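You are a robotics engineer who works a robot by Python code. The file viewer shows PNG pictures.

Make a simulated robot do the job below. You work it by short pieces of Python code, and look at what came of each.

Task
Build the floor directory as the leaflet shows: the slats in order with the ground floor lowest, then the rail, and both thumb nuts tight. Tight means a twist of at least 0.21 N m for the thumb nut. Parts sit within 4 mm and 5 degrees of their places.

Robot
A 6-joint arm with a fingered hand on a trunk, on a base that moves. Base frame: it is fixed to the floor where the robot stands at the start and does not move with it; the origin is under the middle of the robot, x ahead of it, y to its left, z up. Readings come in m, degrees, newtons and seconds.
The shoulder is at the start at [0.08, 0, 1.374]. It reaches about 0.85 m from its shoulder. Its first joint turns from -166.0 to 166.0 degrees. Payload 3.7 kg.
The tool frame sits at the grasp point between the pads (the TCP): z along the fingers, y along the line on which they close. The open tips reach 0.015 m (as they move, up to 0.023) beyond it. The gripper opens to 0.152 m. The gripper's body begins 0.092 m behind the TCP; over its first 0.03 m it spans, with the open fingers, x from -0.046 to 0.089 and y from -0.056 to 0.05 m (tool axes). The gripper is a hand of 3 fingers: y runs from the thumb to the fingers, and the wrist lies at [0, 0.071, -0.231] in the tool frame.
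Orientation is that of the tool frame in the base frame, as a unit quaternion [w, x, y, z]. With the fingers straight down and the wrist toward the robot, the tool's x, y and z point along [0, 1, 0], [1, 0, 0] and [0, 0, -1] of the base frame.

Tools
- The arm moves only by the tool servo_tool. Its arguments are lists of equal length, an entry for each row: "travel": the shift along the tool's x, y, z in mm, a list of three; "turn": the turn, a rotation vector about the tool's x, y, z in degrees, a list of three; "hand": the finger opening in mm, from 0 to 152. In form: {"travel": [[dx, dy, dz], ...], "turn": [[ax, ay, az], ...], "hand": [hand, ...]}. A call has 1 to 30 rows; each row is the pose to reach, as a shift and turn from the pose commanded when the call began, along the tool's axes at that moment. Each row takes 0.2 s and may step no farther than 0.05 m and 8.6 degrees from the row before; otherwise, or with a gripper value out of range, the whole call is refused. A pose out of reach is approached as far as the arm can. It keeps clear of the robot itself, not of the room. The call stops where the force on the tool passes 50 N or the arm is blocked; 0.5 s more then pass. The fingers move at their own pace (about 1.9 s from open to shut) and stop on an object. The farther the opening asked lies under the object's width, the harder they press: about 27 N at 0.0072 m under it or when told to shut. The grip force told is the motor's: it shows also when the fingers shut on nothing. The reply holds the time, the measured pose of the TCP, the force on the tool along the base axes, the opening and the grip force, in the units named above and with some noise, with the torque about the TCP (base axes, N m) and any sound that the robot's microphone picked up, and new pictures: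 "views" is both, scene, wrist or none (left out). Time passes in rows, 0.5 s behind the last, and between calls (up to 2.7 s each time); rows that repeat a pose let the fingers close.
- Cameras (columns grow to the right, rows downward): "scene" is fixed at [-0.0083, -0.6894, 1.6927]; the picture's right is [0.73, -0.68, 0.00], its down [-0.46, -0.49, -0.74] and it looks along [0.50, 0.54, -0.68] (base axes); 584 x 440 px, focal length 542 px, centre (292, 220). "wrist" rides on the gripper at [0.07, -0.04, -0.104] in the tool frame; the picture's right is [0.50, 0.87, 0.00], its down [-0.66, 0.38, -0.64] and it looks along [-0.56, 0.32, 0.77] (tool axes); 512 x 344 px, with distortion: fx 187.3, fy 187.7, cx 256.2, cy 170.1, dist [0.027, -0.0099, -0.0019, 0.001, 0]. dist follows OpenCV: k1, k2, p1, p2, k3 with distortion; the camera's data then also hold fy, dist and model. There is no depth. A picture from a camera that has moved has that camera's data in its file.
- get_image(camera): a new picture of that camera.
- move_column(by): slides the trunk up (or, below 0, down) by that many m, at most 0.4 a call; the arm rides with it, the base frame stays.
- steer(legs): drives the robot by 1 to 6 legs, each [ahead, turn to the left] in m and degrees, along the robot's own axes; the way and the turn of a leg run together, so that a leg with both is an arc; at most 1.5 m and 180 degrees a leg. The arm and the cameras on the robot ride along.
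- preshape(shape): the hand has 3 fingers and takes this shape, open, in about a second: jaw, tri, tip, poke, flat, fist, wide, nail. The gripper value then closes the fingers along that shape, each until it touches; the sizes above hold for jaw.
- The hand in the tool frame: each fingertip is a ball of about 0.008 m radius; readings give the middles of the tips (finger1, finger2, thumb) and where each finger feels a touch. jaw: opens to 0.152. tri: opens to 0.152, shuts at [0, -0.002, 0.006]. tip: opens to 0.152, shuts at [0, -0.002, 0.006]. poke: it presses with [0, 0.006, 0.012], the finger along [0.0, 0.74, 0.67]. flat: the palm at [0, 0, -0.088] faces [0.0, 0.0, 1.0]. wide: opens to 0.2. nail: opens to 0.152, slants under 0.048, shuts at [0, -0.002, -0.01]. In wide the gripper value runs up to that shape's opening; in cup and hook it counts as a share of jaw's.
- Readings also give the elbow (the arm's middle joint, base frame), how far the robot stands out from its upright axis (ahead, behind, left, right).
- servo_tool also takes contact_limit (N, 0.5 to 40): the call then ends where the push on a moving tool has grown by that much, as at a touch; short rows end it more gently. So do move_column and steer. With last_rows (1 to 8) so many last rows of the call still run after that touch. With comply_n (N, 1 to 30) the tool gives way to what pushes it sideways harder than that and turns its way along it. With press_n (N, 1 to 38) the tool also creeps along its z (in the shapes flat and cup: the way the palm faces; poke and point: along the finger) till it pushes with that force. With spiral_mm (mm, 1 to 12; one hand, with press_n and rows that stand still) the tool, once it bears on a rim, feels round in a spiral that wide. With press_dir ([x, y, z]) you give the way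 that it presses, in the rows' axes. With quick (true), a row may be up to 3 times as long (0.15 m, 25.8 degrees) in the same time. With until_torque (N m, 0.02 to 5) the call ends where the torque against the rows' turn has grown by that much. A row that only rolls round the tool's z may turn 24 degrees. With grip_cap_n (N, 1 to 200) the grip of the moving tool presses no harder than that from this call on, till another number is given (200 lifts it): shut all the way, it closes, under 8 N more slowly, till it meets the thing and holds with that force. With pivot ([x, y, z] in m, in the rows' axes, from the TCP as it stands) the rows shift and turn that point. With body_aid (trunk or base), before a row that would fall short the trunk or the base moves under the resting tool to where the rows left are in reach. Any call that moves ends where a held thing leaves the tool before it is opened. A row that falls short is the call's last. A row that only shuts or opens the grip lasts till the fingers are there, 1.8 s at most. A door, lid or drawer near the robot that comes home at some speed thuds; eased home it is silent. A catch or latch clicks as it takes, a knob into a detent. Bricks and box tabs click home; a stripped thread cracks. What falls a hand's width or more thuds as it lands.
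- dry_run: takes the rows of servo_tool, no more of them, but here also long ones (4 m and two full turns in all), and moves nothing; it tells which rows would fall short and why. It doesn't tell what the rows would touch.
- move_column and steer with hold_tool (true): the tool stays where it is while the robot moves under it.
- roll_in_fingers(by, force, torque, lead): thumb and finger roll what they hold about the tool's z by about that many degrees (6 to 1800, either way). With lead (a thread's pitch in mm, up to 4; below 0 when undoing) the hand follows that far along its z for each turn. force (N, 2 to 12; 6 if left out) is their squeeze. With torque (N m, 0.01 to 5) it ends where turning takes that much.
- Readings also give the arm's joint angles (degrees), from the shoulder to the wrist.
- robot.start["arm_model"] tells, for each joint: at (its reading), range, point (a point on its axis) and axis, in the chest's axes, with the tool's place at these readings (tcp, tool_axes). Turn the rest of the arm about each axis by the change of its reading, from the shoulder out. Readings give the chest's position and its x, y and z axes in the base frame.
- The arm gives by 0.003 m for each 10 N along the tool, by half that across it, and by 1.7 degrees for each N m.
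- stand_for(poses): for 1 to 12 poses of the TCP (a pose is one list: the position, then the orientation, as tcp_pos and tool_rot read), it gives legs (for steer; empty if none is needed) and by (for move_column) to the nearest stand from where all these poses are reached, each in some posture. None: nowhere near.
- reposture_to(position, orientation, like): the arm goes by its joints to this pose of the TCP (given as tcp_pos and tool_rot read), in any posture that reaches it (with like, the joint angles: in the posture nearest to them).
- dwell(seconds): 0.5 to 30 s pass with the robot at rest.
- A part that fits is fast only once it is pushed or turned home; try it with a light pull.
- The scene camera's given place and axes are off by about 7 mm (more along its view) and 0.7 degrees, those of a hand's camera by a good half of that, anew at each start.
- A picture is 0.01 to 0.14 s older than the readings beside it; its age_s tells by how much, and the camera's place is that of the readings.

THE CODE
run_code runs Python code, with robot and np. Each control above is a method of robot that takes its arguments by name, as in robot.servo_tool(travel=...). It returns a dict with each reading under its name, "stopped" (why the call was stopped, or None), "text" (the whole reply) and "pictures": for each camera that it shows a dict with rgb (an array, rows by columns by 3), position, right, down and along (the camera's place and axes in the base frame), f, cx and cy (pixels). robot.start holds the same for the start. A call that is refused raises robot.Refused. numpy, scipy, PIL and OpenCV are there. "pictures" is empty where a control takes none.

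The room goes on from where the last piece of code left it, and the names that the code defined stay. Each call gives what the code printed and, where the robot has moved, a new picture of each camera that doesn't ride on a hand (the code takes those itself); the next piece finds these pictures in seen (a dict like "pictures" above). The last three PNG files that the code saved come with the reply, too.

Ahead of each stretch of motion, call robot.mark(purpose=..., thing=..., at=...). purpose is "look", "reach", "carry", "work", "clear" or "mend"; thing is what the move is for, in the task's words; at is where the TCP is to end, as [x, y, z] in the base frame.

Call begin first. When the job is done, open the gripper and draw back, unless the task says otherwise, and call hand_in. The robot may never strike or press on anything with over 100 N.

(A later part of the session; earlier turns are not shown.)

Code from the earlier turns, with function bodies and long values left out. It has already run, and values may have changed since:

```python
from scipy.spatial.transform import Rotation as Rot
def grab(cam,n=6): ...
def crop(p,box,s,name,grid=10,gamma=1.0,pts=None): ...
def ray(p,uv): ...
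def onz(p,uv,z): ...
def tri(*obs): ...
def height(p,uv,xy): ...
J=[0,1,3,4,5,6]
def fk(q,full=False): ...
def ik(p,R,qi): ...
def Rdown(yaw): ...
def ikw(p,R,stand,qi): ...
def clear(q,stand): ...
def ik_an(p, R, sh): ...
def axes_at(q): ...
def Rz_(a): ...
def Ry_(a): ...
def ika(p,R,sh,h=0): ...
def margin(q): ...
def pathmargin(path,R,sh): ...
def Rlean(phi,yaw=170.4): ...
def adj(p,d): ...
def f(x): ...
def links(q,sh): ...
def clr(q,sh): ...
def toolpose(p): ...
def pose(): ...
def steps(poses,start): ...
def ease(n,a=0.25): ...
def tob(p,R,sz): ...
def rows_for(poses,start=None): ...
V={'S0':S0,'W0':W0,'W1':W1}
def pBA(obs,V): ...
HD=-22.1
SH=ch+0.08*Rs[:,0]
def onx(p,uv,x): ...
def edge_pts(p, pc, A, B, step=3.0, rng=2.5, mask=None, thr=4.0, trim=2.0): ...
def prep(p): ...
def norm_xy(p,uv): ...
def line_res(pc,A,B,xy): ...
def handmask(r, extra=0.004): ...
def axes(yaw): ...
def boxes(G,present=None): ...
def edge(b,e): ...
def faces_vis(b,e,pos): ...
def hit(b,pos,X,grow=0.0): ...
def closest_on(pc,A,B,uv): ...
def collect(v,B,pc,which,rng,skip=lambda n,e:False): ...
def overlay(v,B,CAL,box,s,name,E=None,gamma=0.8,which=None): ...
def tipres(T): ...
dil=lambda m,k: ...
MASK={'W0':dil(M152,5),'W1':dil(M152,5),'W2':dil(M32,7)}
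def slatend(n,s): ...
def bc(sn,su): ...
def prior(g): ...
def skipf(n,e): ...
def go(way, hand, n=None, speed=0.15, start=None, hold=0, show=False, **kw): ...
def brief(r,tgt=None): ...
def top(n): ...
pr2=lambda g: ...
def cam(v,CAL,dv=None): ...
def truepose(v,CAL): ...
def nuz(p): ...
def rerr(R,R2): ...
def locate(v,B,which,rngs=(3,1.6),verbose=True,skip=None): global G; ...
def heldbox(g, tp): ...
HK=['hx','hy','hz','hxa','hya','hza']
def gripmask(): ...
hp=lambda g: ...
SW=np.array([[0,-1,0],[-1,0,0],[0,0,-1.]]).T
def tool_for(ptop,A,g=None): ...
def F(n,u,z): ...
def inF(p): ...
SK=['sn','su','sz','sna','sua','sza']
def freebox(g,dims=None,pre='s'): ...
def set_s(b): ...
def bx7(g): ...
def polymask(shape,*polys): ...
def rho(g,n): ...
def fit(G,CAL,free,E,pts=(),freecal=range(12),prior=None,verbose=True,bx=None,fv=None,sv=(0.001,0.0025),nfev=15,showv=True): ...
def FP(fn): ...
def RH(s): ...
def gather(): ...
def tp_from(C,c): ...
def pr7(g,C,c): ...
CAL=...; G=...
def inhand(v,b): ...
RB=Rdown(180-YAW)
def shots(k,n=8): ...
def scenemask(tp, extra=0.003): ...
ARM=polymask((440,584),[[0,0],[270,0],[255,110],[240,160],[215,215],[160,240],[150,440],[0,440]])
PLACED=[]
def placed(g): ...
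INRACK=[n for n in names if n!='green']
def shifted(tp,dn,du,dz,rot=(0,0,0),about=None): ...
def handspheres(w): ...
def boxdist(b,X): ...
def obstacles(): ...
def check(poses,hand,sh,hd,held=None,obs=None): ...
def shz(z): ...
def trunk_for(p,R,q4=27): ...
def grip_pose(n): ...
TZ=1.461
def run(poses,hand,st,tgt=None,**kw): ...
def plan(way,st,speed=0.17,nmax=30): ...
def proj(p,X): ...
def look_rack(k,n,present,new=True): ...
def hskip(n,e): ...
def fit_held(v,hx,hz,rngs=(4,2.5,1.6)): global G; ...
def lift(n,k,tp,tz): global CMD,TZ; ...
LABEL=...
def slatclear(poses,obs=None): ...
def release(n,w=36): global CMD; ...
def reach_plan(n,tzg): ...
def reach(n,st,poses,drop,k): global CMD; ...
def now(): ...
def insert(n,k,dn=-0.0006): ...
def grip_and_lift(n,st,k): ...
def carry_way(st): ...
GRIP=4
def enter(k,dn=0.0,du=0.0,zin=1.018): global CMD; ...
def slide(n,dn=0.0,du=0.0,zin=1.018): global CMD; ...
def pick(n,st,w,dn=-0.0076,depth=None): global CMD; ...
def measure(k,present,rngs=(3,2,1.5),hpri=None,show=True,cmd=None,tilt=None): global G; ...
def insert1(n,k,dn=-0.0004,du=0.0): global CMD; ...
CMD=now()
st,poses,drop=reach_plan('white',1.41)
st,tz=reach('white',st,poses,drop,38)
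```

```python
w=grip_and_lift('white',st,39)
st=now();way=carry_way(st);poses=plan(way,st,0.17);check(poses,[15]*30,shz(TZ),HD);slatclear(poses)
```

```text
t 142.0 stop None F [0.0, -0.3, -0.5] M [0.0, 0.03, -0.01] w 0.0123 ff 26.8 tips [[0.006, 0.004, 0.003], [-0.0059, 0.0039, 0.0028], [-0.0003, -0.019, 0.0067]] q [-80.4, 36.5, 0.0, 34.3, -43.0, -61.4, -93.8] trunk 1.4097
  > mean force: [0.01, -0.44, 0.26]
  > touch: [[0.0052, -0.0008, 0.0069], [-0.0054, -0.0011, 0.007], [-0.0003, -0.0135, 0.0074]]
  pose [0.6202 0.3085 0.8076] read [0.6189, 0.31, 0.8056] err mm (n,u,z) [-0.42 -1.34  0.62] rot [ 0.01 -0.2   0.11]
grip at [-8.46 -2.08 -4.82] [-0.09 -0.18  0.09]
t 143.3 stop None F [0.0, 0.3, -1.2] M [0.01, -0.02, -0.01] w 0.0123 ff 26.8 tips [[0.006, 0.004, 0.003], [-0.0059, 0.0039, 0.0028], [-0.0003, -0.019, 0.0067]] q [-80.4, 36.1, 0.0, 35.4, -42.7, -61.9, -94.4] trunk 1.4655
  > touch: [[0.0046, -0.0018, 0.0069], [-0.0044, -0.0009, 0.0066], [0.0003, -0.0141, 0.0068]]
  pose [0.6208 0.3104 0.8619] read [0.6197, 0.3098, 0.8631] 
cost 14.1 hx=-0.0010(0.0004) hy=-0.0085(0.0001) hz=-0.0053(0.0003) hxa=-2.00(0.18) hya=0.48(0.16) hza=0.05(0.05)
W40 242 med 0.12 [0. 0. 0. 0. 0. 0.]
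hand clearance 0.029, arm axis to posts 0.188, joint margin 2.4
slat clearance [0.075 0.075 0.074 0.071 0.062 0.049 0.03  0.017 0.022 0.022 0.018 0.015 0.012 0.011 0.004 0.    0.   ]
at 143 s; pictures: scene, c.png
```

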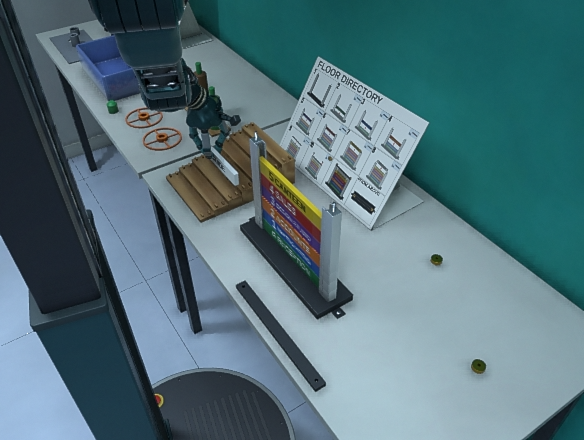

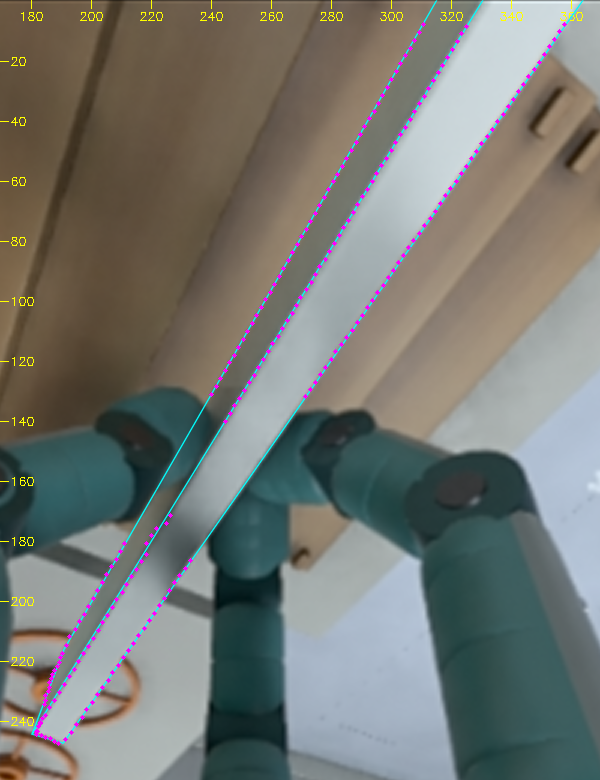

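```python
p,R=now();print('moved since the plan (mm):',nuz(p-st[0]),rerr(R,st[1]),PLACED,INRACK)
if np.linalg.norm(p-st[0])<0.003:
    tilt0=G['hxa']
    r=run(poses,[GRIP]*len(poses),st);CMD=way[-1]
    shots(41);Em=measure(41,INRACK,rngs=(4,2.5,1.5),hpri=(G['hx'],G['hz'],0.0012),tilt=tilt0)
```

```text
moved since the plan (mm): [0. 0. 0.] [0. 0. 0.] ['green', 'blue', 'orange', 'purple', 'red', 'yellow'] []
t 147.2 stop None F [0.1, -0.5, -1.4] M [0.0, 0.0, 0.0] w 0.0139 ff 26.4 tips [[0.006, 0.004, 0.003], [-0.0059, 0.0039, 0.0028], [-0.0003, -0.0178, 0.0077]] q [-33.7, -8.4, 0.0, 143.4, -13.9, -95.1, -164.5] trunk 1.4655
  > touch: [[0.0062, -0.0009, 0.0069], [-0.0046, -0.0009, 0.0074], [0.0008, -0.0135, 0.0067]]
  pose [ 0.5723 -0.0469  1.0546] read [0.5708, -0.0463, 1.0538] err mm (n,u,z) [-1.4  -0.23  0.25] rot [-0.01  0.3  -0.21]
cost 43.5 sn=-0.0027(0.0004) su=-0.0013(0.0005) sz=1.0589(0.0005) sna=0.49(0.12) sua=-0.91(0.34) sza=-0.37(0.06)
S41 89 med 0.29 [0. 0. 0. 0. 0. 0.]
W41 278 med 0.14 [ 0.9 -0.2  0.5 -0.2  0.  -0.6]
{'hx': -0.0002, 'hy': -0.008, 'hz': -0.0045, 'hxa': -0.7962, 'hya': -0.0028, 'hza': 0.233}
L bottom end n,u,z [  -1.3  127.8 1024. ]
R bottom end n,u,z [  -3.  -129.9 1021.8]
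at 147 s; pictures: scene, a.png, b.png
```

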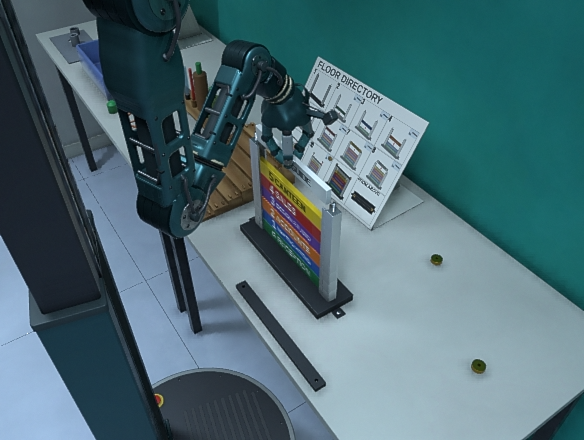

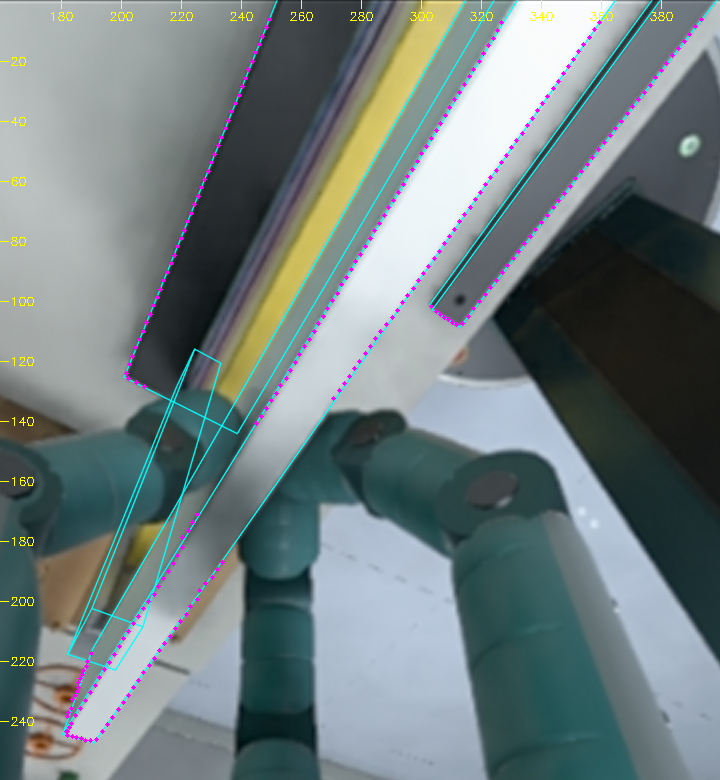

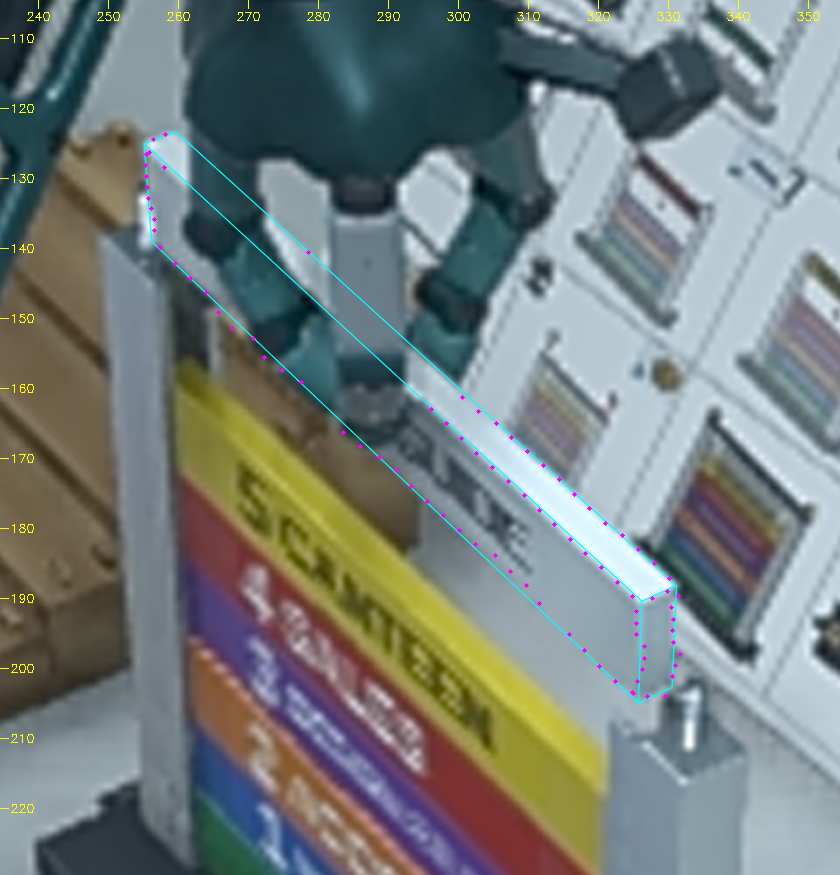

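```python
r=insert1('white',41,dn=-0.0005,du=0.0)
```

```text
t 149.4 stop stopped in row 9: the force on the tool changed by as much as was asked; the commanded pose now lies on the row's line, as far along as the tool got F [-1.6, -1.6, -0.7] M [0.02, -0.01, -0.01] w 0.0129 ff 27.1 tips [[0.006, 0.003, 0.0029], [-0.0063, 0.0032, 0.0026], [0.0003, -0.0194, 0.0081]] q [-33.9, -10.3, 0.0, 138.3, -14.0, -89.0, -163.2] trunk 1.4642
  > touch: [[0.0034, 0.0003, 0.0059], [-0.004, -0.0002, 0.0055], [-0.0001, -0.0146, 0.0073]]
  > stopped in row 9: the force on the tool changed by as much as was asked; the commanded pose now lies on the row's line, as far along as the tool got
  pose [ 0.5755 -0.0472  1.0269] read [0.5746, -0.0471, 1.0265] err mm (n,u,z) [ 1.85 -0.73 26.56] rot [ 0.07 -0.19 -0.14]
slat top 1.0314473802688666 seat 1.01
at 149 s; pictures: scene, a.png, b.png
```

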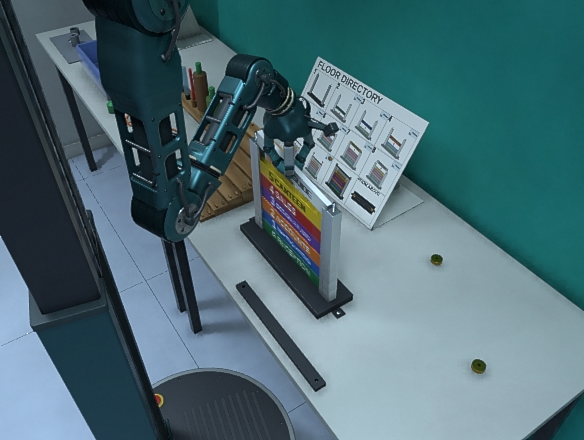

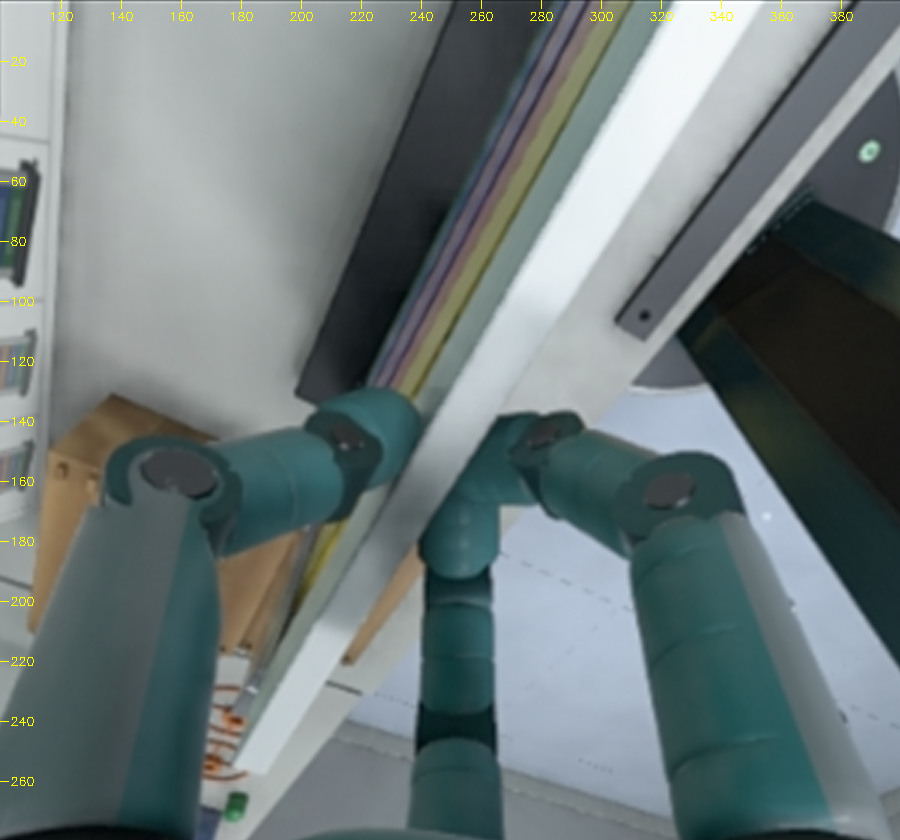

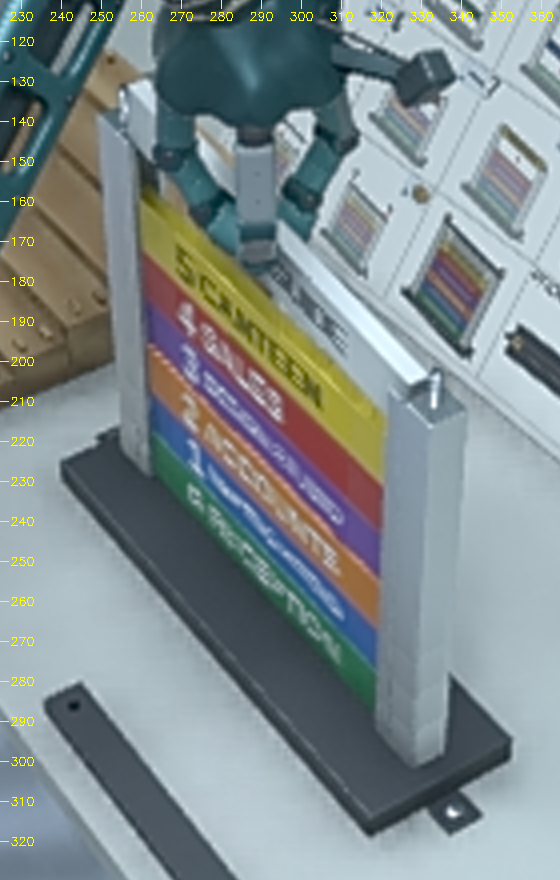

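```python
shots(42,8)
crop(V['W42'],(160,195,225,275),12,'c.png',grid=10,gamma=1.2)
G['hya']=-5.0
Em=measure(42,INRACK,rngs=(4,3,2,1.5),hpri=(G['hx'],G['hz'],0.0015),tilt=-1.0,show=False)
Bq={'held':freebox(G),'postL':boxes(G)['postL'],'postR':boxes(G)['postR']}
overlay('W42',Bq,CAL,np.array((160,100,300,275)),6,'a.png',Em,which=['held','postL'],gamma=1.1)
overlay('S42',Bq,CAL,np.array((240,118,350,228)),10,'b.png',Em,which=['held'],gamma=1.1)
```

```text
cost 31.5 sn=0.0006(0.0004) su=-0.0009(0.0007) sz=1.0311(0.0005) sna=5.77(0.15) sua=-0.17(0.34) sza=0.03(0.07)
S42 65 med 0.18 [0. 0. 0. 0. 0. 0.]
W42 281 med 0.13 [ 1.   0.5  0.1 -0.1  0.3 -0.8]
{'hx': -0.0002, 'hy': -0.0083, 'hz': -0.0038, 'hxa': -0.8262, 'hya': -5.6876, 'hza': 0.1586}
L bottom end n,u,z [   0.6  131.  1008.2]
R bottom end n,u,z [   0.8 -125.5  982.3]
at 149 s; pictures: c.png, a.png, b.png
```

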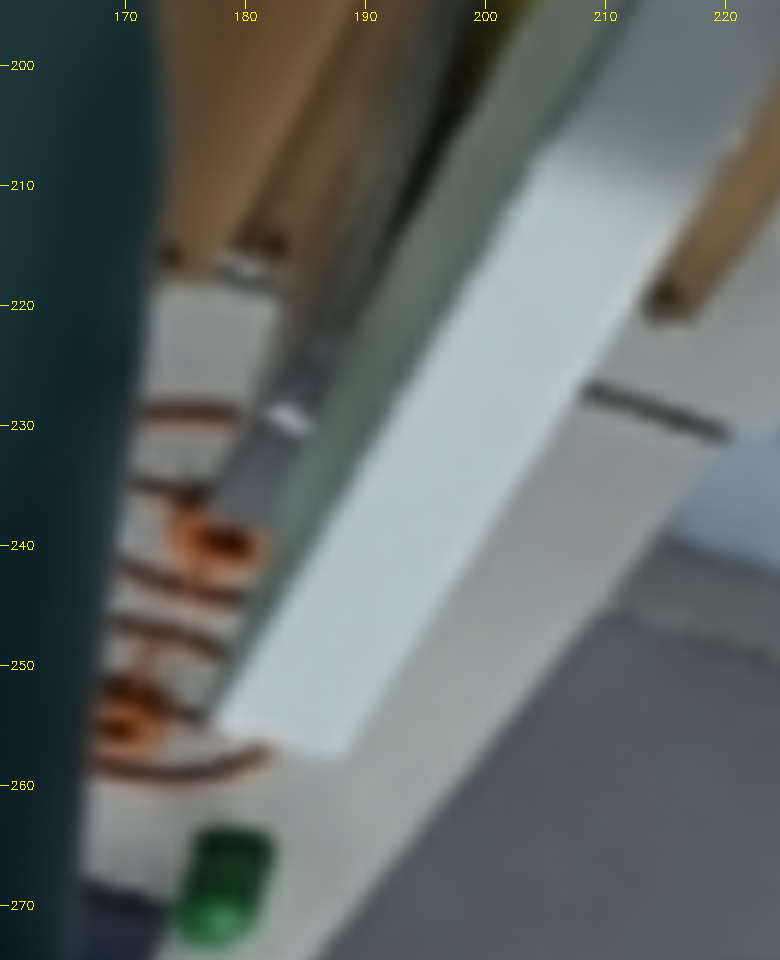

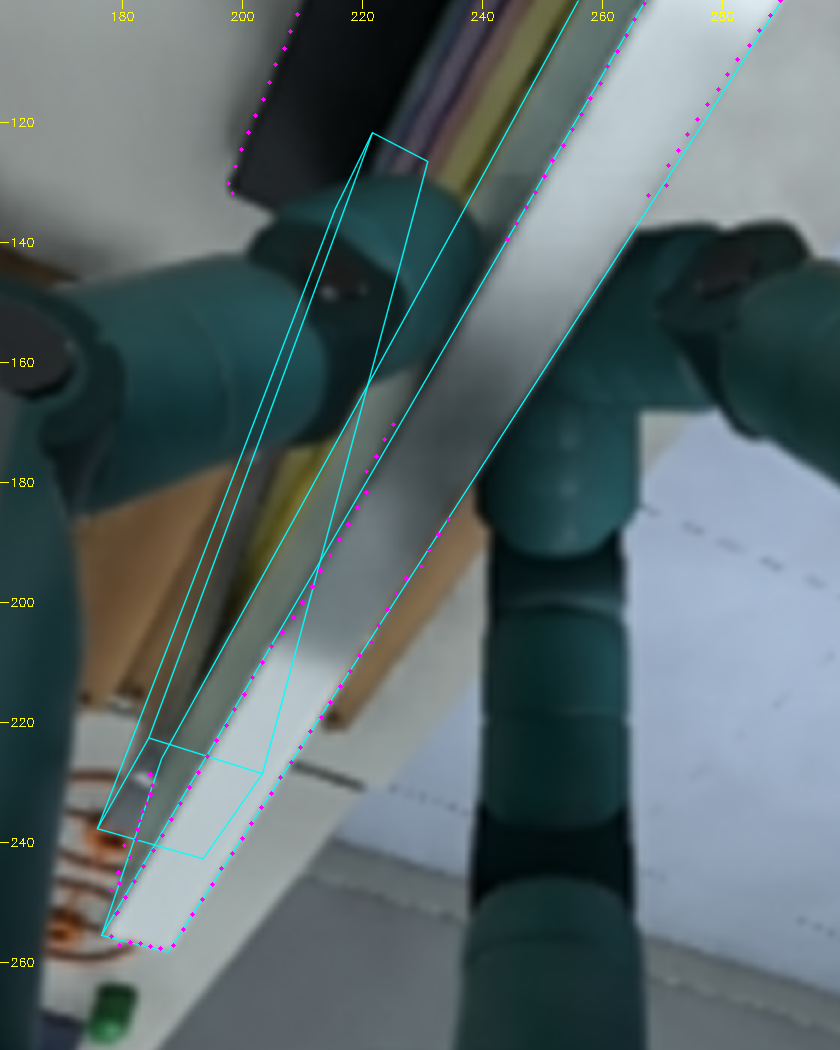

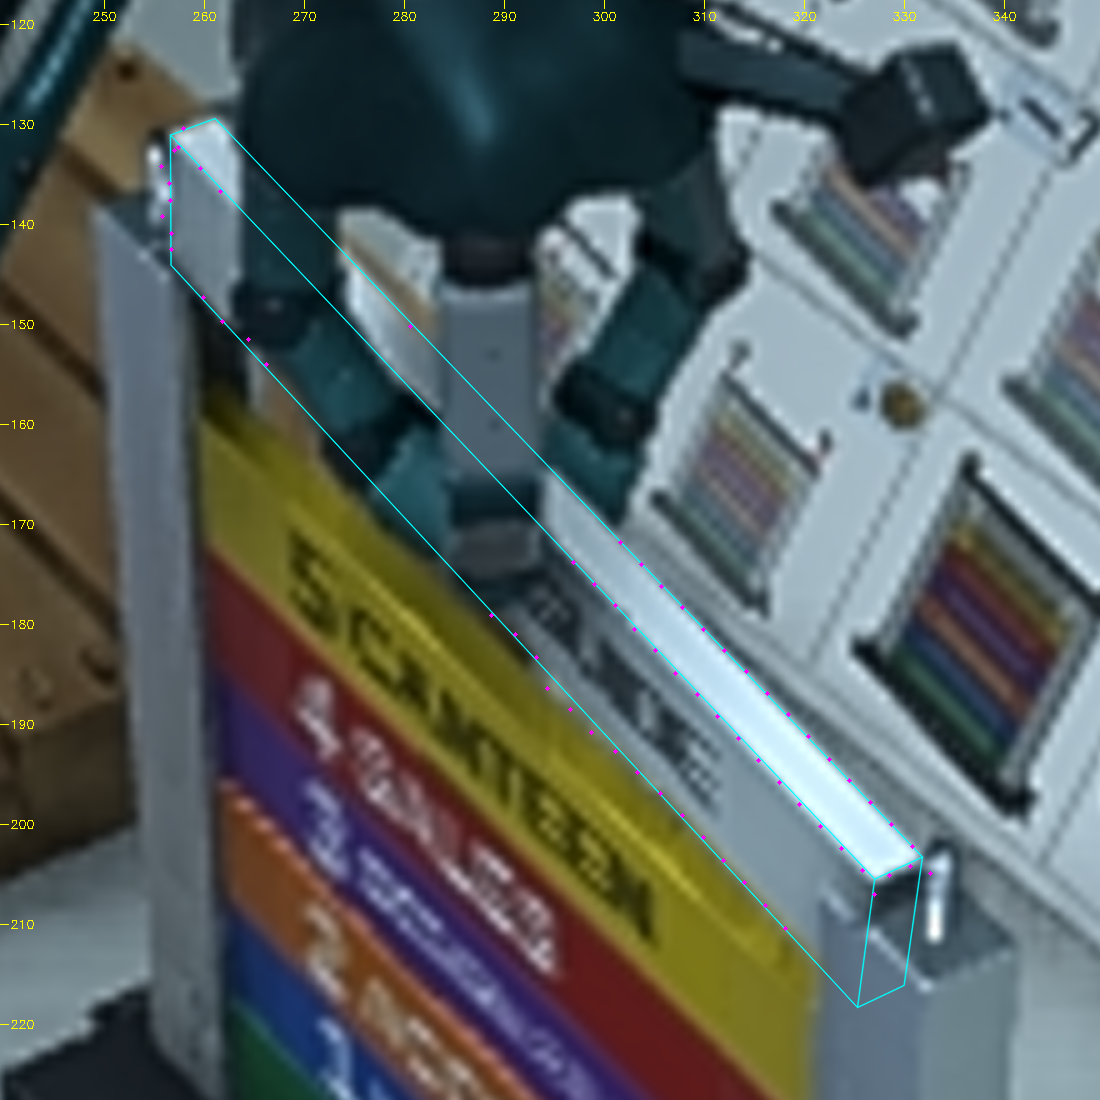

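```python
robot.mark(purpose='mend',thing=LABEL['white'],at=F(-0.008,0,1.042).round(4).tolist())
st=truepose('W42',CAL);A0=axes(G['fyaw'])
def slat_by_corner(n,u,z,pitch):
    A=A0@Rot.from_euler('x',pitch,degrees=True).as_matrix()
    return tool_for(F(n,u,z)-A[:,1]*G['L']/2+A[:,2]*G['H'],A)
poses=[slat_by_corner(0.0003,0.1306,1.0095,5.0),slat_by_corner(0.0,0.130,1.0105,3.6),slat_by_corner(-0.0003,0.1292,1.011,2.0),slat_by_corner(-0.0004,0.1287,1.011,0.8),slat_by_corner(-0.0004,0.1285,1.011,0.3)]
check(poses,[15]*5,shz(TZ),HD);print([inF(p).round(4) for p,R in poses],inF(st[0]))
r=run(poses,[GRIP]*5,st,contact_limit=8)
shots(43,8)
Em=measure(43,INRACK,rngs=(4,3,2,1.5),hpri=(G['hx'],G['hz'],0.0012),tilt=-0.8,show=False)
Bq={'held':freebox(G),'postL':boxes(G)['postL']}
overlay('W43',Bq,CAL,np.array((160,150,260,275)),7,'a.png',Em,gamma=1.1)
overlay('S43',Bq,CAL,np.array((240,112,350,222)),9,'b.png',Em,which=['held'],gamma=1.1)
```

```text
hand clearance 0.074, arm axis to posts 0.235, joint margin 7.7
[array([-0.008 , -0.0011,  1.0302]), array([-0.0083, -0.0012,  1.0344]), array([-0.0086, -0.0013,  1.0385]), array([-0.0087, -0.0012,  1.0413]), array([-0.0087, -0.0011,  1.0424])] [-0.0076 -0.001   1.0271]
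t 150.9 stop None F [0.5, 0.0, -1.0] M [0.01, 0.0, -0.01] w 0.013 ff 27.4 tips [[0.006, 0.003, 0.0029], [-0.0063, 0.0032, 0.0026], [0.0003, -0.0194, 0.0081]] q [-39.4, -7.1, 0.0, 138.9, -21.2, -95.4, -163.9] trunk 1.4647
  > touch: [[0.0043, 0.0003, 0.0056], [-0.0043, -0.0009, 0.006], [0.0001, -0.0137, 0.007]]
  pose [ 0.5759 -0.0452  1.0414] read [0.5741, -0.0444, 1.0422] err mm (n,u,z) [ 2.17  2.24 -1.04] rot [ 0.21  0.17 -0.11]
cost 38.0 sn=0.0007(0.0004) su=0.0015(0.0006) sz=1.0456(0.0005) sna=-1.01(0.14) sua=-0.00(0.35) sza=-0.00(0.07)
S43 83 med 0.22 [0. 0. 0. 0. 0. 0.]
W43 282 med 0.11 [ 0.9  0.3 -0.2  0.3  1.  -0.6]
{'hx': -0.0004, 'hy': -0.0083, 'hz': -0.0038, 'hxa': -0.6377, 'hya': -4.1941, 'hza': 0.1167}
L bottom end n,u,z [   0.8  129.7 1007.4]
R bottom end n,u,z [   0.7 -128.  1011.9]
at 151 s; pictures: scene, a.png, b.png
```

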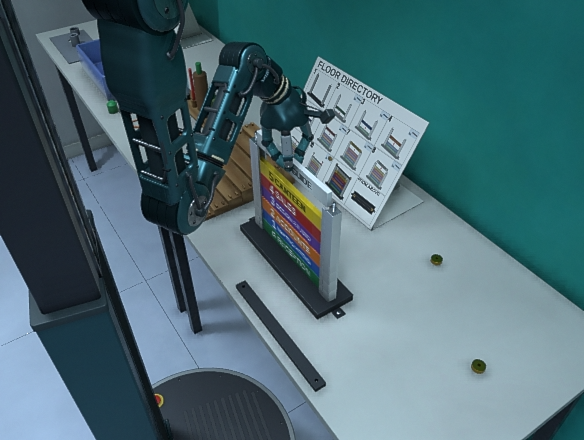

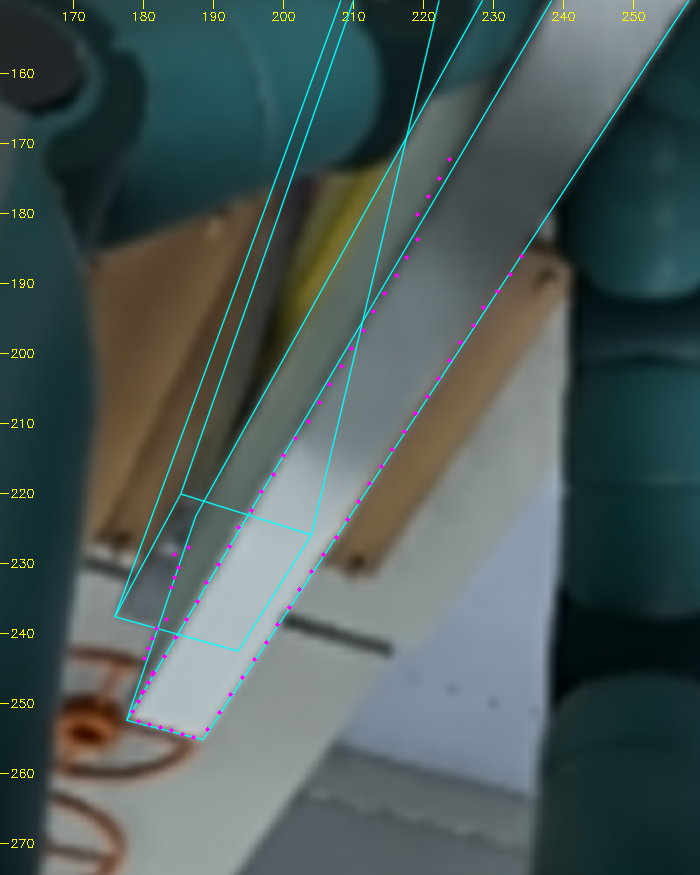

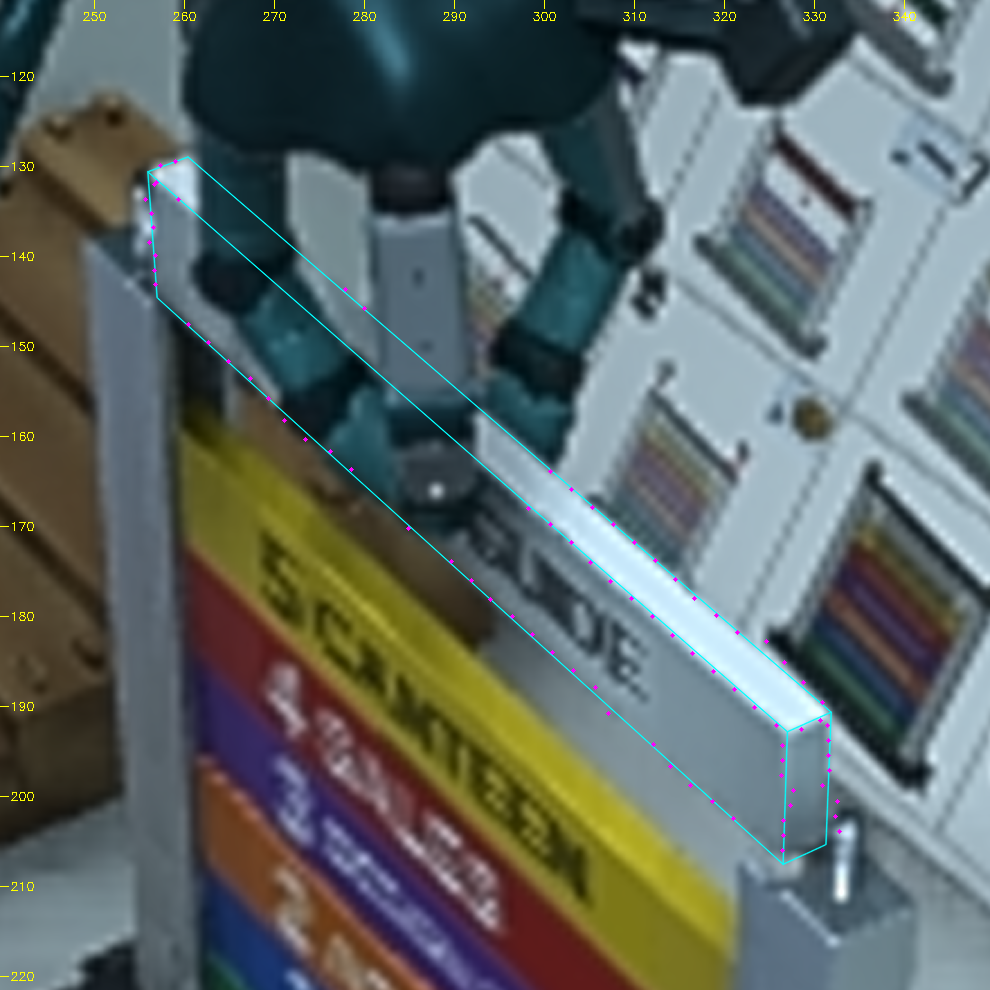

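```python
robot.mark(purpose='carry',thing=LABEL['white'],at=F(-0.009,0,1.006).round(4).tolist())
st=truepose('W43',CAL);A1=A0@Rot.from_euler('x',-0.3,degrees=True).as_matrix()
zs=[1.0452,1.043,1.040,1.036,1.031,1.026,1.021,1.017,1.014,1.012,1.010,1.008,1.006,1.004]
poses=[tool_for(F(-0.0005,0.0,z),A1 if z>1.03 else A0) for z in zs]
r=run(poses,[GRIP]*len(poses),st,contact_limit=4)
print('slat top',inF(pose()[0])[2]-G['hz'])
shots(44,6);crop(V['W44'],(140,100,300,275),5,'a.png',grid=20,gamma=1.1);crop(V['S44'],(240,118,350,235),8,'b.png',gamma=1.1)
```

```text
t 154.2 stop stopped in row 14: the force on the tool changed by as much as was asked; the commanded pose now lies on the row's line, as far along as the tool got F [-0.1, -0.4, 1.2] M [0.04, -0.01, 0.01] w 0.013 ff 27.1 tips [[0.006, 0.003, 0.0029], [-0.0063, 0.0032, 0.0026], [0.0003, -0.0194, 0.0081]] q [-38.3, -11.2, 0.0, 133.9, -19.6, -86.1, -160.8] trunk 1.4646
  > touch: [-, [-0.0039, -0.0012, 0.0055], [0.0007, -0.0147, 0.0073]]
  > stopped in row 14: the force on the tool changed by as much as was asked; the commanded pose now lies on the row's line, as far along as the tool got
  pose [ 0.5754 -0.0467  1.0058] read [0.5724, -0.0457, 1.0063] err mm (n,u,z) [2.06 0.31 5.74] rot [ 0.16 -0.22  0.1 ]
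slat top 1.009689159428946
at 154 s; pictures: scene, a.png, b.png
```

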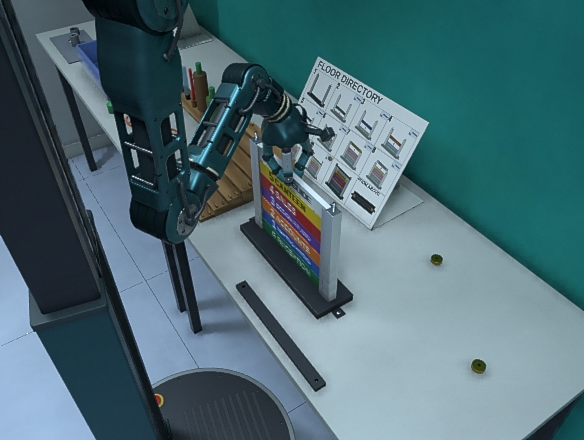

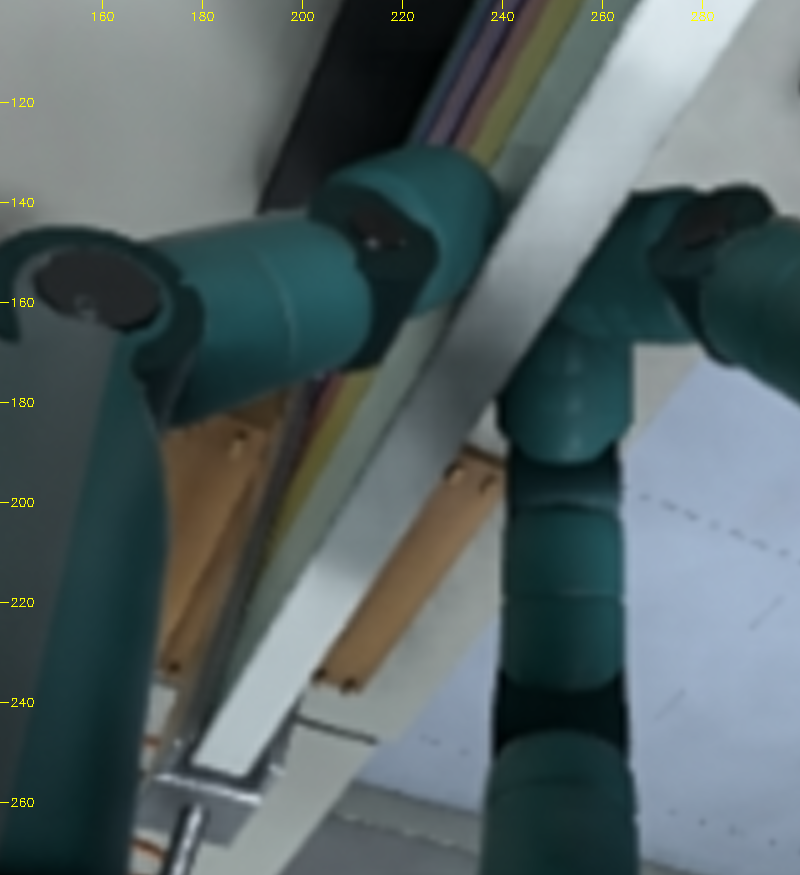

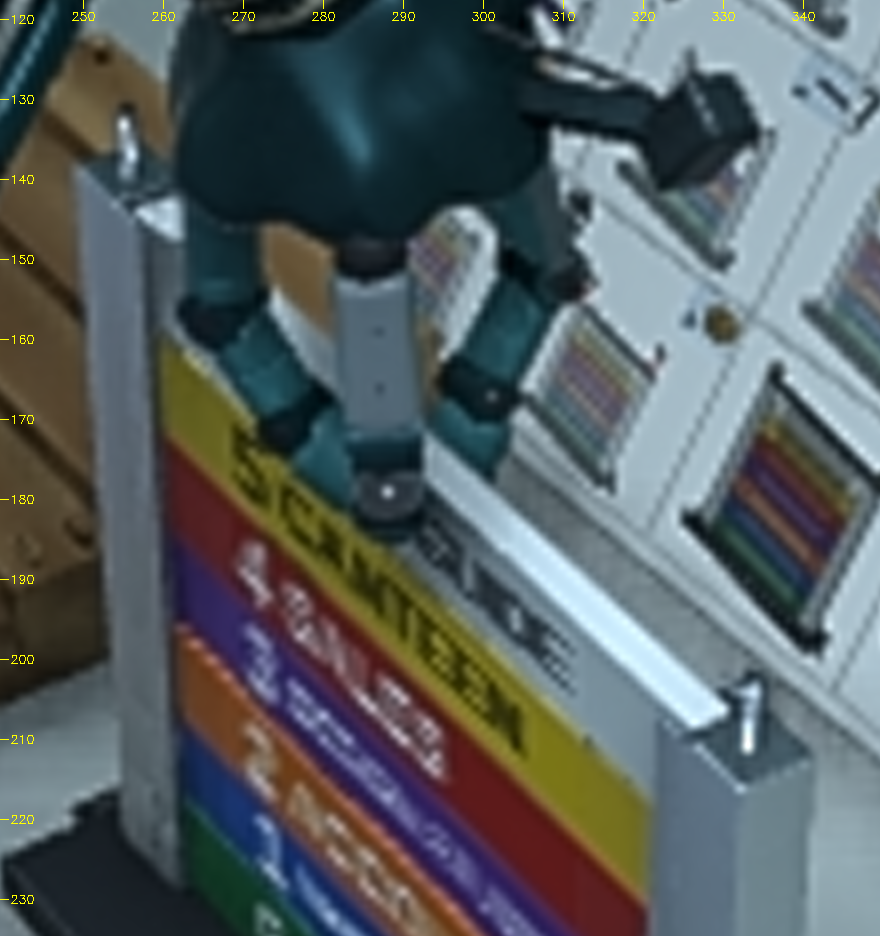

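```python
cS=cam('S0',CAL);c0=cam('W0',CAL);c1=cam('W1',CAL)
print('table corners',inF(onz(c1,(218,15),0.742)),inF(onz(c1,(182,267),0.742)),inF(onz(c0,(181.5,275.5),0.742)),inF(onz(cS,(583,311),0.742)))
print('legs',inF(onz(cS,(197,331),0)),inF(onz(c0,(302,93),0)),inF(onz(c0,(213.7,186),0)))
X,e=tri((cS,(436.6,259.2)),(c0,(283.7,276)),(c1,(287.2,246)));print('nut1',X,inF(X),e)
for z in(0.75,0.755,0.76):print(z,inF(onz(cS,(436.7,257.7),z)),inF(onz(cS,(478.7,364.6),z)))
print('shoulder',inF(np.r_[SH[:2],1.4]))
crop(V['S0'],(422,245,452,275),24,'a.png',grid=5)
crop(V['W10'],(340,120,440,215),9,'b.png',grid=10,gamma=0.7)
crop(V['W0'],(170,170,270,300),7,'c.png',grid=10,gamma=0.6)
```

```text
table corners [-0.1668  0.5276  0.742 ] [-0.1671 -0.5802  0.742 ] [-0.1676 -0.5781  0.742 ] [ 0.4439 -0.474   0.742 ]
legs [-0.1199  0.481   0.    ] [-0.1255  0.4928  0.    ] [-0.122 -0.545  0.   ]
nut1 [ 0.8292 -0.2828  0.7488] [ 0.2838 -0.1895  0.7488] [0.0009222736740169371, 0.0005055750268031561, 0.0005114180858030364]
0.75 [ 0.2877 -0.1863  0.75  ] [ 0.1494 -0.4427  0.75  ]
0.755 [ 0.2836 -0.1892  0.755 ] [ 0.1461 -0.4443  0.755 ]
0.76 [ 0.2795 -0.1921  0.76  ] [ 0.1427 -0.4458  0.76  ]
shoulder [-0.2687 -0.074   1.4   ]
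at 154 s; pictures: a.png, b.png, c.png
```

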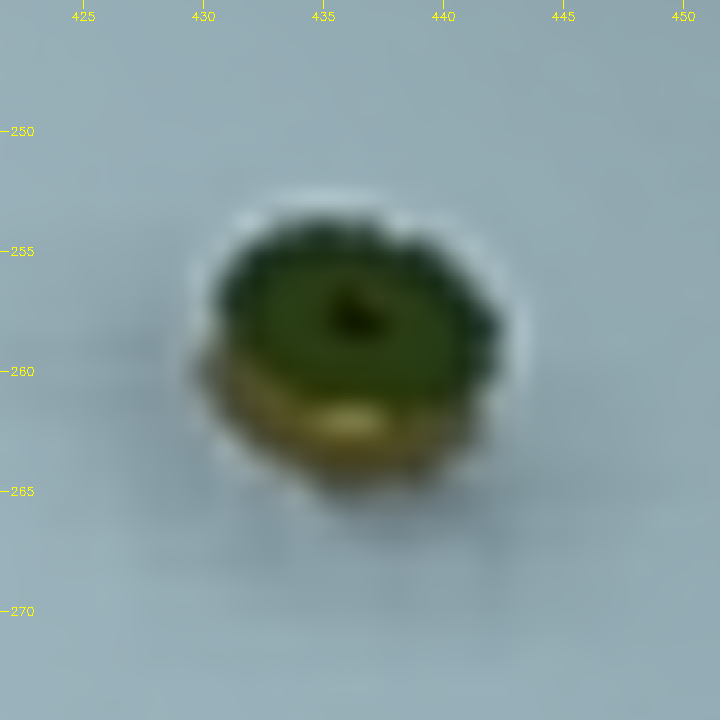

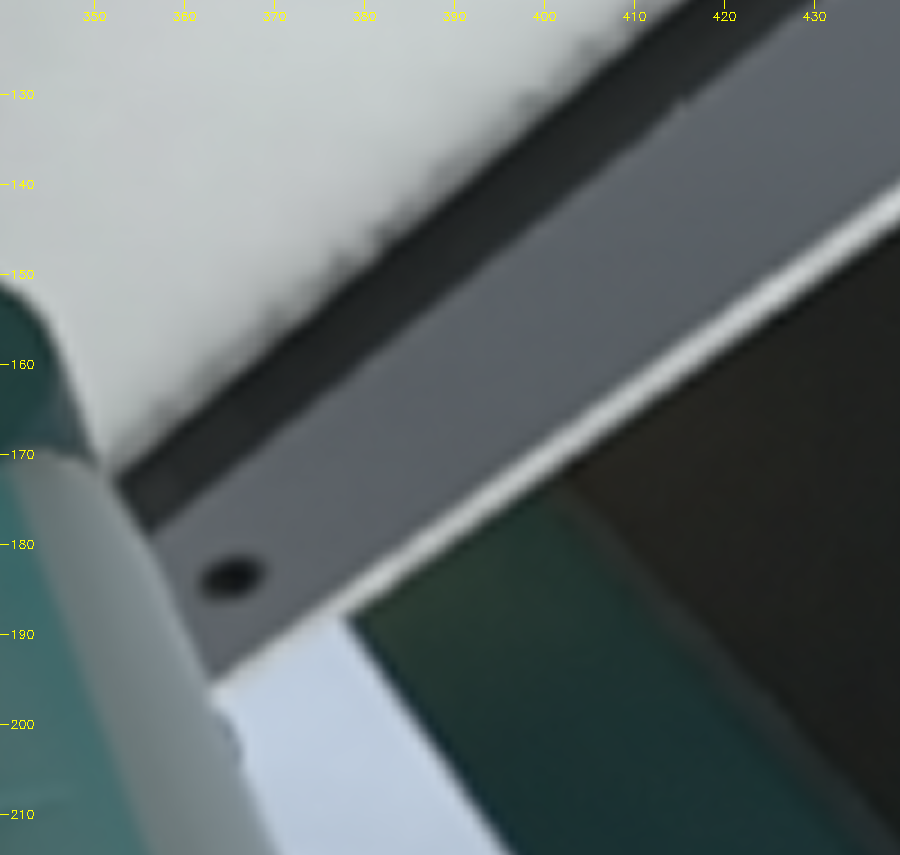

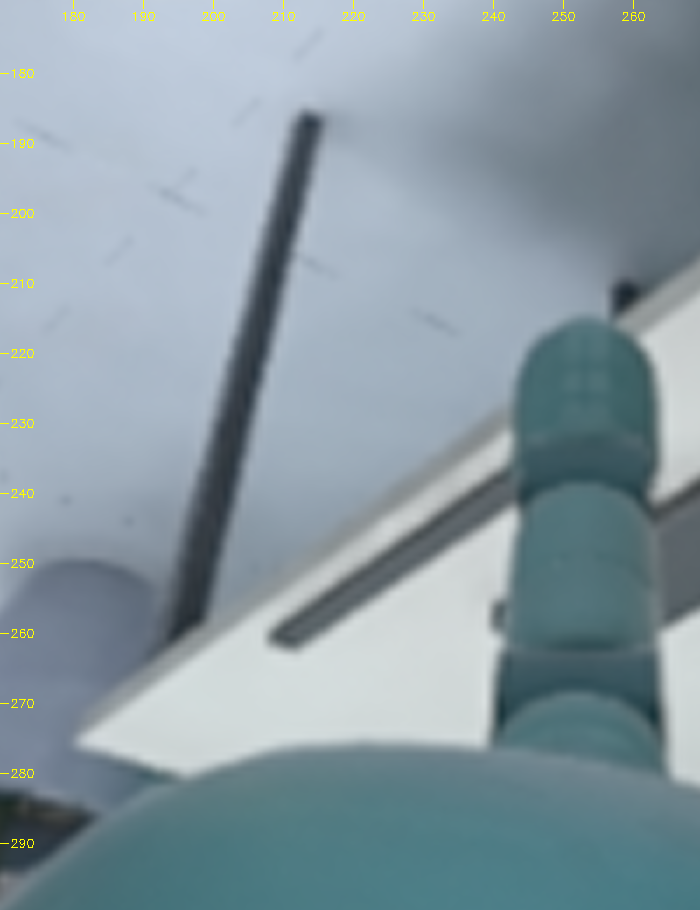

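```python
NUT1=F(0.283,-0.19,0.755);NUT2=F(0.145,-0.445,0.755);LEG=F(-0.122,-0.54,0)
def armclear(q,sh,hd):
    _,_,P=fk(q,True);P=(P-[0.08,0,0])@Rz_(np.radians(hd)).T+sh
    X=np.concatenate([np.linspace(P[i],P[i+1],10) for i in range(1,4)])
    return boxdist((F(0,0,0.9),A0,np.array([0.013,0.158,0.14])),X).min()
def best(p,R,s2,hd,zs=np.arange(1.47,1.15,-0.01)):
    for z in zs:
        s=ika(p,R,np.r_[s2,z],hd)
        if s is not None and s[0][3]>27 and margin(s[0])>8:return round(z,2),s[0][J].round(0),round(armclear(s[0],np.r_[s2,z],hd),3)
for n_,u_,hd in[(-0.29,-0.33,-40),(-0.27,-0.34,-45),(-0.30,-0.30,-40),(-0.26,-0.32,-45)]:
    s2=F(n_,u_,0)[:2];bc_=s2-0.08*Rz_(np.radians(hd))[:2,0];d=Rz_(np.radians(hd))[:2,:2].T@(LEG[:2]-bc_)
    print(n_,u_,'base',bc_,'leg in robot axes',d,np.linalg.norm(d).round(3))
    print('  rail',best(F(-0.147,-0.149,0.756),RB,s2,hd));print('  top',best(F(-0.008,0,1.065),RB,s2,hd))
    for nm,p in(('nut1',NUT1),('nut2',NUT2),('studL',F(0,0.142,1.04)),('studR',F(0,-0.142,1.04))):
        for psi in(110,140,170,200):print('  ',nm,psi,best(p,Rdown(psi),s2,hd))
```

```text
-0.29 -0.33 base [ 0.1785 -0.2713] leg in robot axes [ 0.3307 -0.0974] 0.345
  rail (np.float64(1.47), array([-98., -11.,  76., -45., -57., -89.]), np.float64(0.205))
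  top (np.float64(1.47), array([ -87.,   22.,  105.,  -33., -100., -137.]), np.float64(0.206))
   nut1 110 (np.float64(1.16), array([-51.,  60.,  31., -40., -84., -98.]), np.float64(0.055))
   nut1 140 (np.float64(1.25), array([ -49.,   52.,   28.,  -36.,  -57., -117.]), np.float64(0.065))
   nut1 170 (np.float64(1.28), array([ -46.,   46.,   32.,  -15.,  -41., -156.]), np.float64(0.085))
   nut1 200 (np.float64(1.28), array([-42.,  47.,  32.,  18., -41., 152.]), np.float64(0.108))
   nut2 110 (np.float64(1.43), array([-22.,  29.,  31., -48., -44., -97.]), np.float64(0.21))
   nut2 140 (np.float64(1.45), array([ -18.,   27.,   29.,  -34.,  -21., -133.]), np.float64(0.229))
   nut2 170 (np.float64(1.45), array([-13.,  27.,  29.,  33., -20., 135.]), np.float64(0.253))
   nut2 200 (np.float64(1.43), array([ -8.,  29.,  31.,  47., -43.,  97.]), np.float64(0.271))
   studL 110 None
   studL 140 (np.float64(1.47), array([-96.,  53.,  40., -40., -96., -87.]), np.float64(0.236))
   studL 170 (np.float64(1.47), array([ -95.,   43.,   61.,  -36.,  -85., -118.]), np.float64(0.229))
   studL 200 (np.float64(1.47), array([ -92.,   37.,   72.,  -21.,  -75., -148.]), np.float64(0.214))
   studR 110 None
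   studR 140 None
   studR 170 (np.float64(1.47), array([ -71.,    5.,  124.,  -25.,  -96., -149.]), np.float64(0.206))
   studR 200 None
-0.27 -0.34 base [ 0.2012 -0.2795] leg in robot axes [ 0.3161 -0.0785] 0.326
  rail (np.float64(1.47), array([-110.,  -10.,   75.,  -45.,  -62.,  -84.]), np.float64(0.205))
  top (np.float64(1.47), array([ -96.,   22.,  105.,  -35., -102., -135.]), np.float64(0.201))
   nut1 110 (np.float64(1.21), array([-57.,  56.,  28., -40., -80., -92.]), np.float64(0.062))
   nut1 140 (np.float64(1.28), array([ -56.,   49.,   28.,  -37.,  -55., -113.]), np.float64(0.071))
   nut1 170 (np.float64(1.31), array([ -52.,   44.,   31.,  -18.,  -37., -152.]), np.float64(0.09))
   nut1 200 (np.float64(1.31), array([-48.,  44.,  31.,  18., -37., 153.]), np.float64(0.113))
   nut2 110 (np.float64(1.45), array([-29.,  27.,  29., -51., -42., -91.]), np.float64(0.214))
   nut2 140 (np.float64(1.46), array([ -24.,   22.,   36.,  -33.,  -22., -134.]), np.float64(0.231))
   nut2 170 (np.float64(1.46), array([-18.,  22.,  36.,  31., -22., 138.]), np.float64(0.253))
   nut2 200 (np.float64(1.45), array([-13.,  26.,  31.,  50., -41.,  94.]), np.float64(0.274))
   studL 110 None
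   studL 140 (np.float64(1.47), array([-103.,   53.,   39.,  -40.,  -97.,  -85.]), np.float64(0.236))
   studL 170 (np.float64(1.47), array([-103.,   43.,   60.,  -37.,  -86., -116.]), np.float64(0.227))
   studL 200 (np.float64(1.47), array([-100.,   37.,   72.,  -22.,  -75., -146.]), np.float64(0.211))
   studR 110 None
   studR 140 None
   studR 170 (np.float64(1.47), array([ -80.,    4.,  126.,  -27.,  -98., -147.]), np.float64(0.204))
   studR 200 None
-0.3 -0.3 base [ 0.1738 -0.24  ] leg in robot axes [ 0.3544 -0.1183] 0.374
  rail (np.float64(1.47), array([-92., -14.,  79., -45., -53., -94.]), np.float64(0.205))
  top (np.float64(1.47), array([ -84.,   19.,  109.,  -32., -100., -140.]), np.float64(0.207))
   nut1 110 (np.float64(1.17), array([-47.,  60.,  27., -40., -80., -98.]), np.float64(0.042))
   nut1 140 (np.float64(1.25), array([ -46.,   52.,   27.,  -34.,  -54., -120.]), np.float64(0.053))
   nut1 170 (np.float64(1.28), array([ -42.,   48.,   30.,  -13.,  -39., -161.]), np.float64(0.073))
   nut1 200 (np.float64(1.27), array([-38.,  48.,  32.,  20., -44., 148.]), np.float64(0.096))
   nut2 110 (np.float64(1.41), array([ -19.,   29.,   36.,  -43.,  -45., -105.]), np.float64(0.198))
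   nut2 140 (np.float64(1.43), array([ -14.,   27.,   34.,  -23.,  -24., -148.]), np.float64(0.218))
   nut2 170 (np.float64(1.43), array([ -9.,  28.,  32.,  32., -26., 134.]), np.float64(0.241))
   nut2 200 (np.float64(1.41), array([ -5.,  31.,  31.,  46., -47.,  97.]), np.float64(0.26))
   studL 110 (np.float64(1.47), array([ -92.,   59.,   27.,  -35., -107.,  -62.]), np.float64(0.236))
   studL 140 (np.float64(1.47), array([ -94.,   46.,   54.,  -41., -100.,  -94.]), np.float64(0.232))
   studL 170 (np.float64(1.47), array([ -93.,   38.,   70.,  -35.,  -87., -122.]), np.float64(0.222))
   studL 200 (np.float64(1.47), array([ -90.,   33.,   79.,  -19.,  -77., -152.]), np.float64(0.21))
   studR 110 None
   studR 140 None
   studR 170 (np.float64(1.47), array([ -65.,    3.,  126.,  -22.,  -95., -154.]), np.float64(0.208))
   studR 200 None
-0.26 -0.32 base [ 0.2145 -0.2615] leg in robot axes [ 0.3194 -0.1006] 0.335
  rail (np.float64(1.47), array([-111.,  -13.,   78.,  -45.,  -62.,  -83.]), np.float64(0.205))
  top (np.float64(1.47), array([ -96.,   19.,  110.,  -35., -104., -136.]), np.float64(0.196))
   nut1 110 (np.float64(1.24), array([-56.,  51.,  32., -40., -79., -93.]), np.float64(0.056))
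   nut1 140 (np.float64(1.3), array([ -54.,   44.,   33.,  -37.,  -54., -115.]), np.float64(0.065))
   nut1 170 (np.float64(1.33), array([ -51.,   41.,   32.,  -17.,  -36., -154.]), np.float64(0.084))
   nut1 200 (np.float64(1.33), array([-46.,  41.,  31.,  21., -36., 148.]), np.float64(0.107))
   nut2 110 (np.float64(1.45), array([-25.,  24.,  34., -48., -41., -97.]), np.float64(0.205))
   nut2 140 (np.float64(1.47), array([ -21.,   23.,   30.,  -35.,  -17., -134.]), np.float64(0.225))
   nut2 170 (np.float64(1.47), array([-15.,  24.,  29.,  43., -19., 123.]), np.float64(0.248))
   nut2 200 (np.float64(1.45), array([-10.,  26.,  32.,  50., -43.,  92.]), np.float64(0.266))
   studL 110 None
   studL 140 (np.float64(1.47), array([-103.,   47.,   53.,  -41., -103.,  -90.]), np.float64(0.23))
   studL 170 (np.float64(1.47), array([-103.,   38.,   69.,  -37.,  -90., -118.]), np.float64(0.215))
   studL 200 (np.float64(1.47), array([-100.,   33.,   79.,  -22.,  -79., -147.]), np.float64(0.201))
   studR 110 None
   studR 140 None
   studR 170 (np.float64(1.47), array([ -78.,    0.,  130.,  -26.,  -98., -148.]), np.float64(0.203))
   studR 200 None
at 154 s; pictures: none, as the robot has not moved
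```

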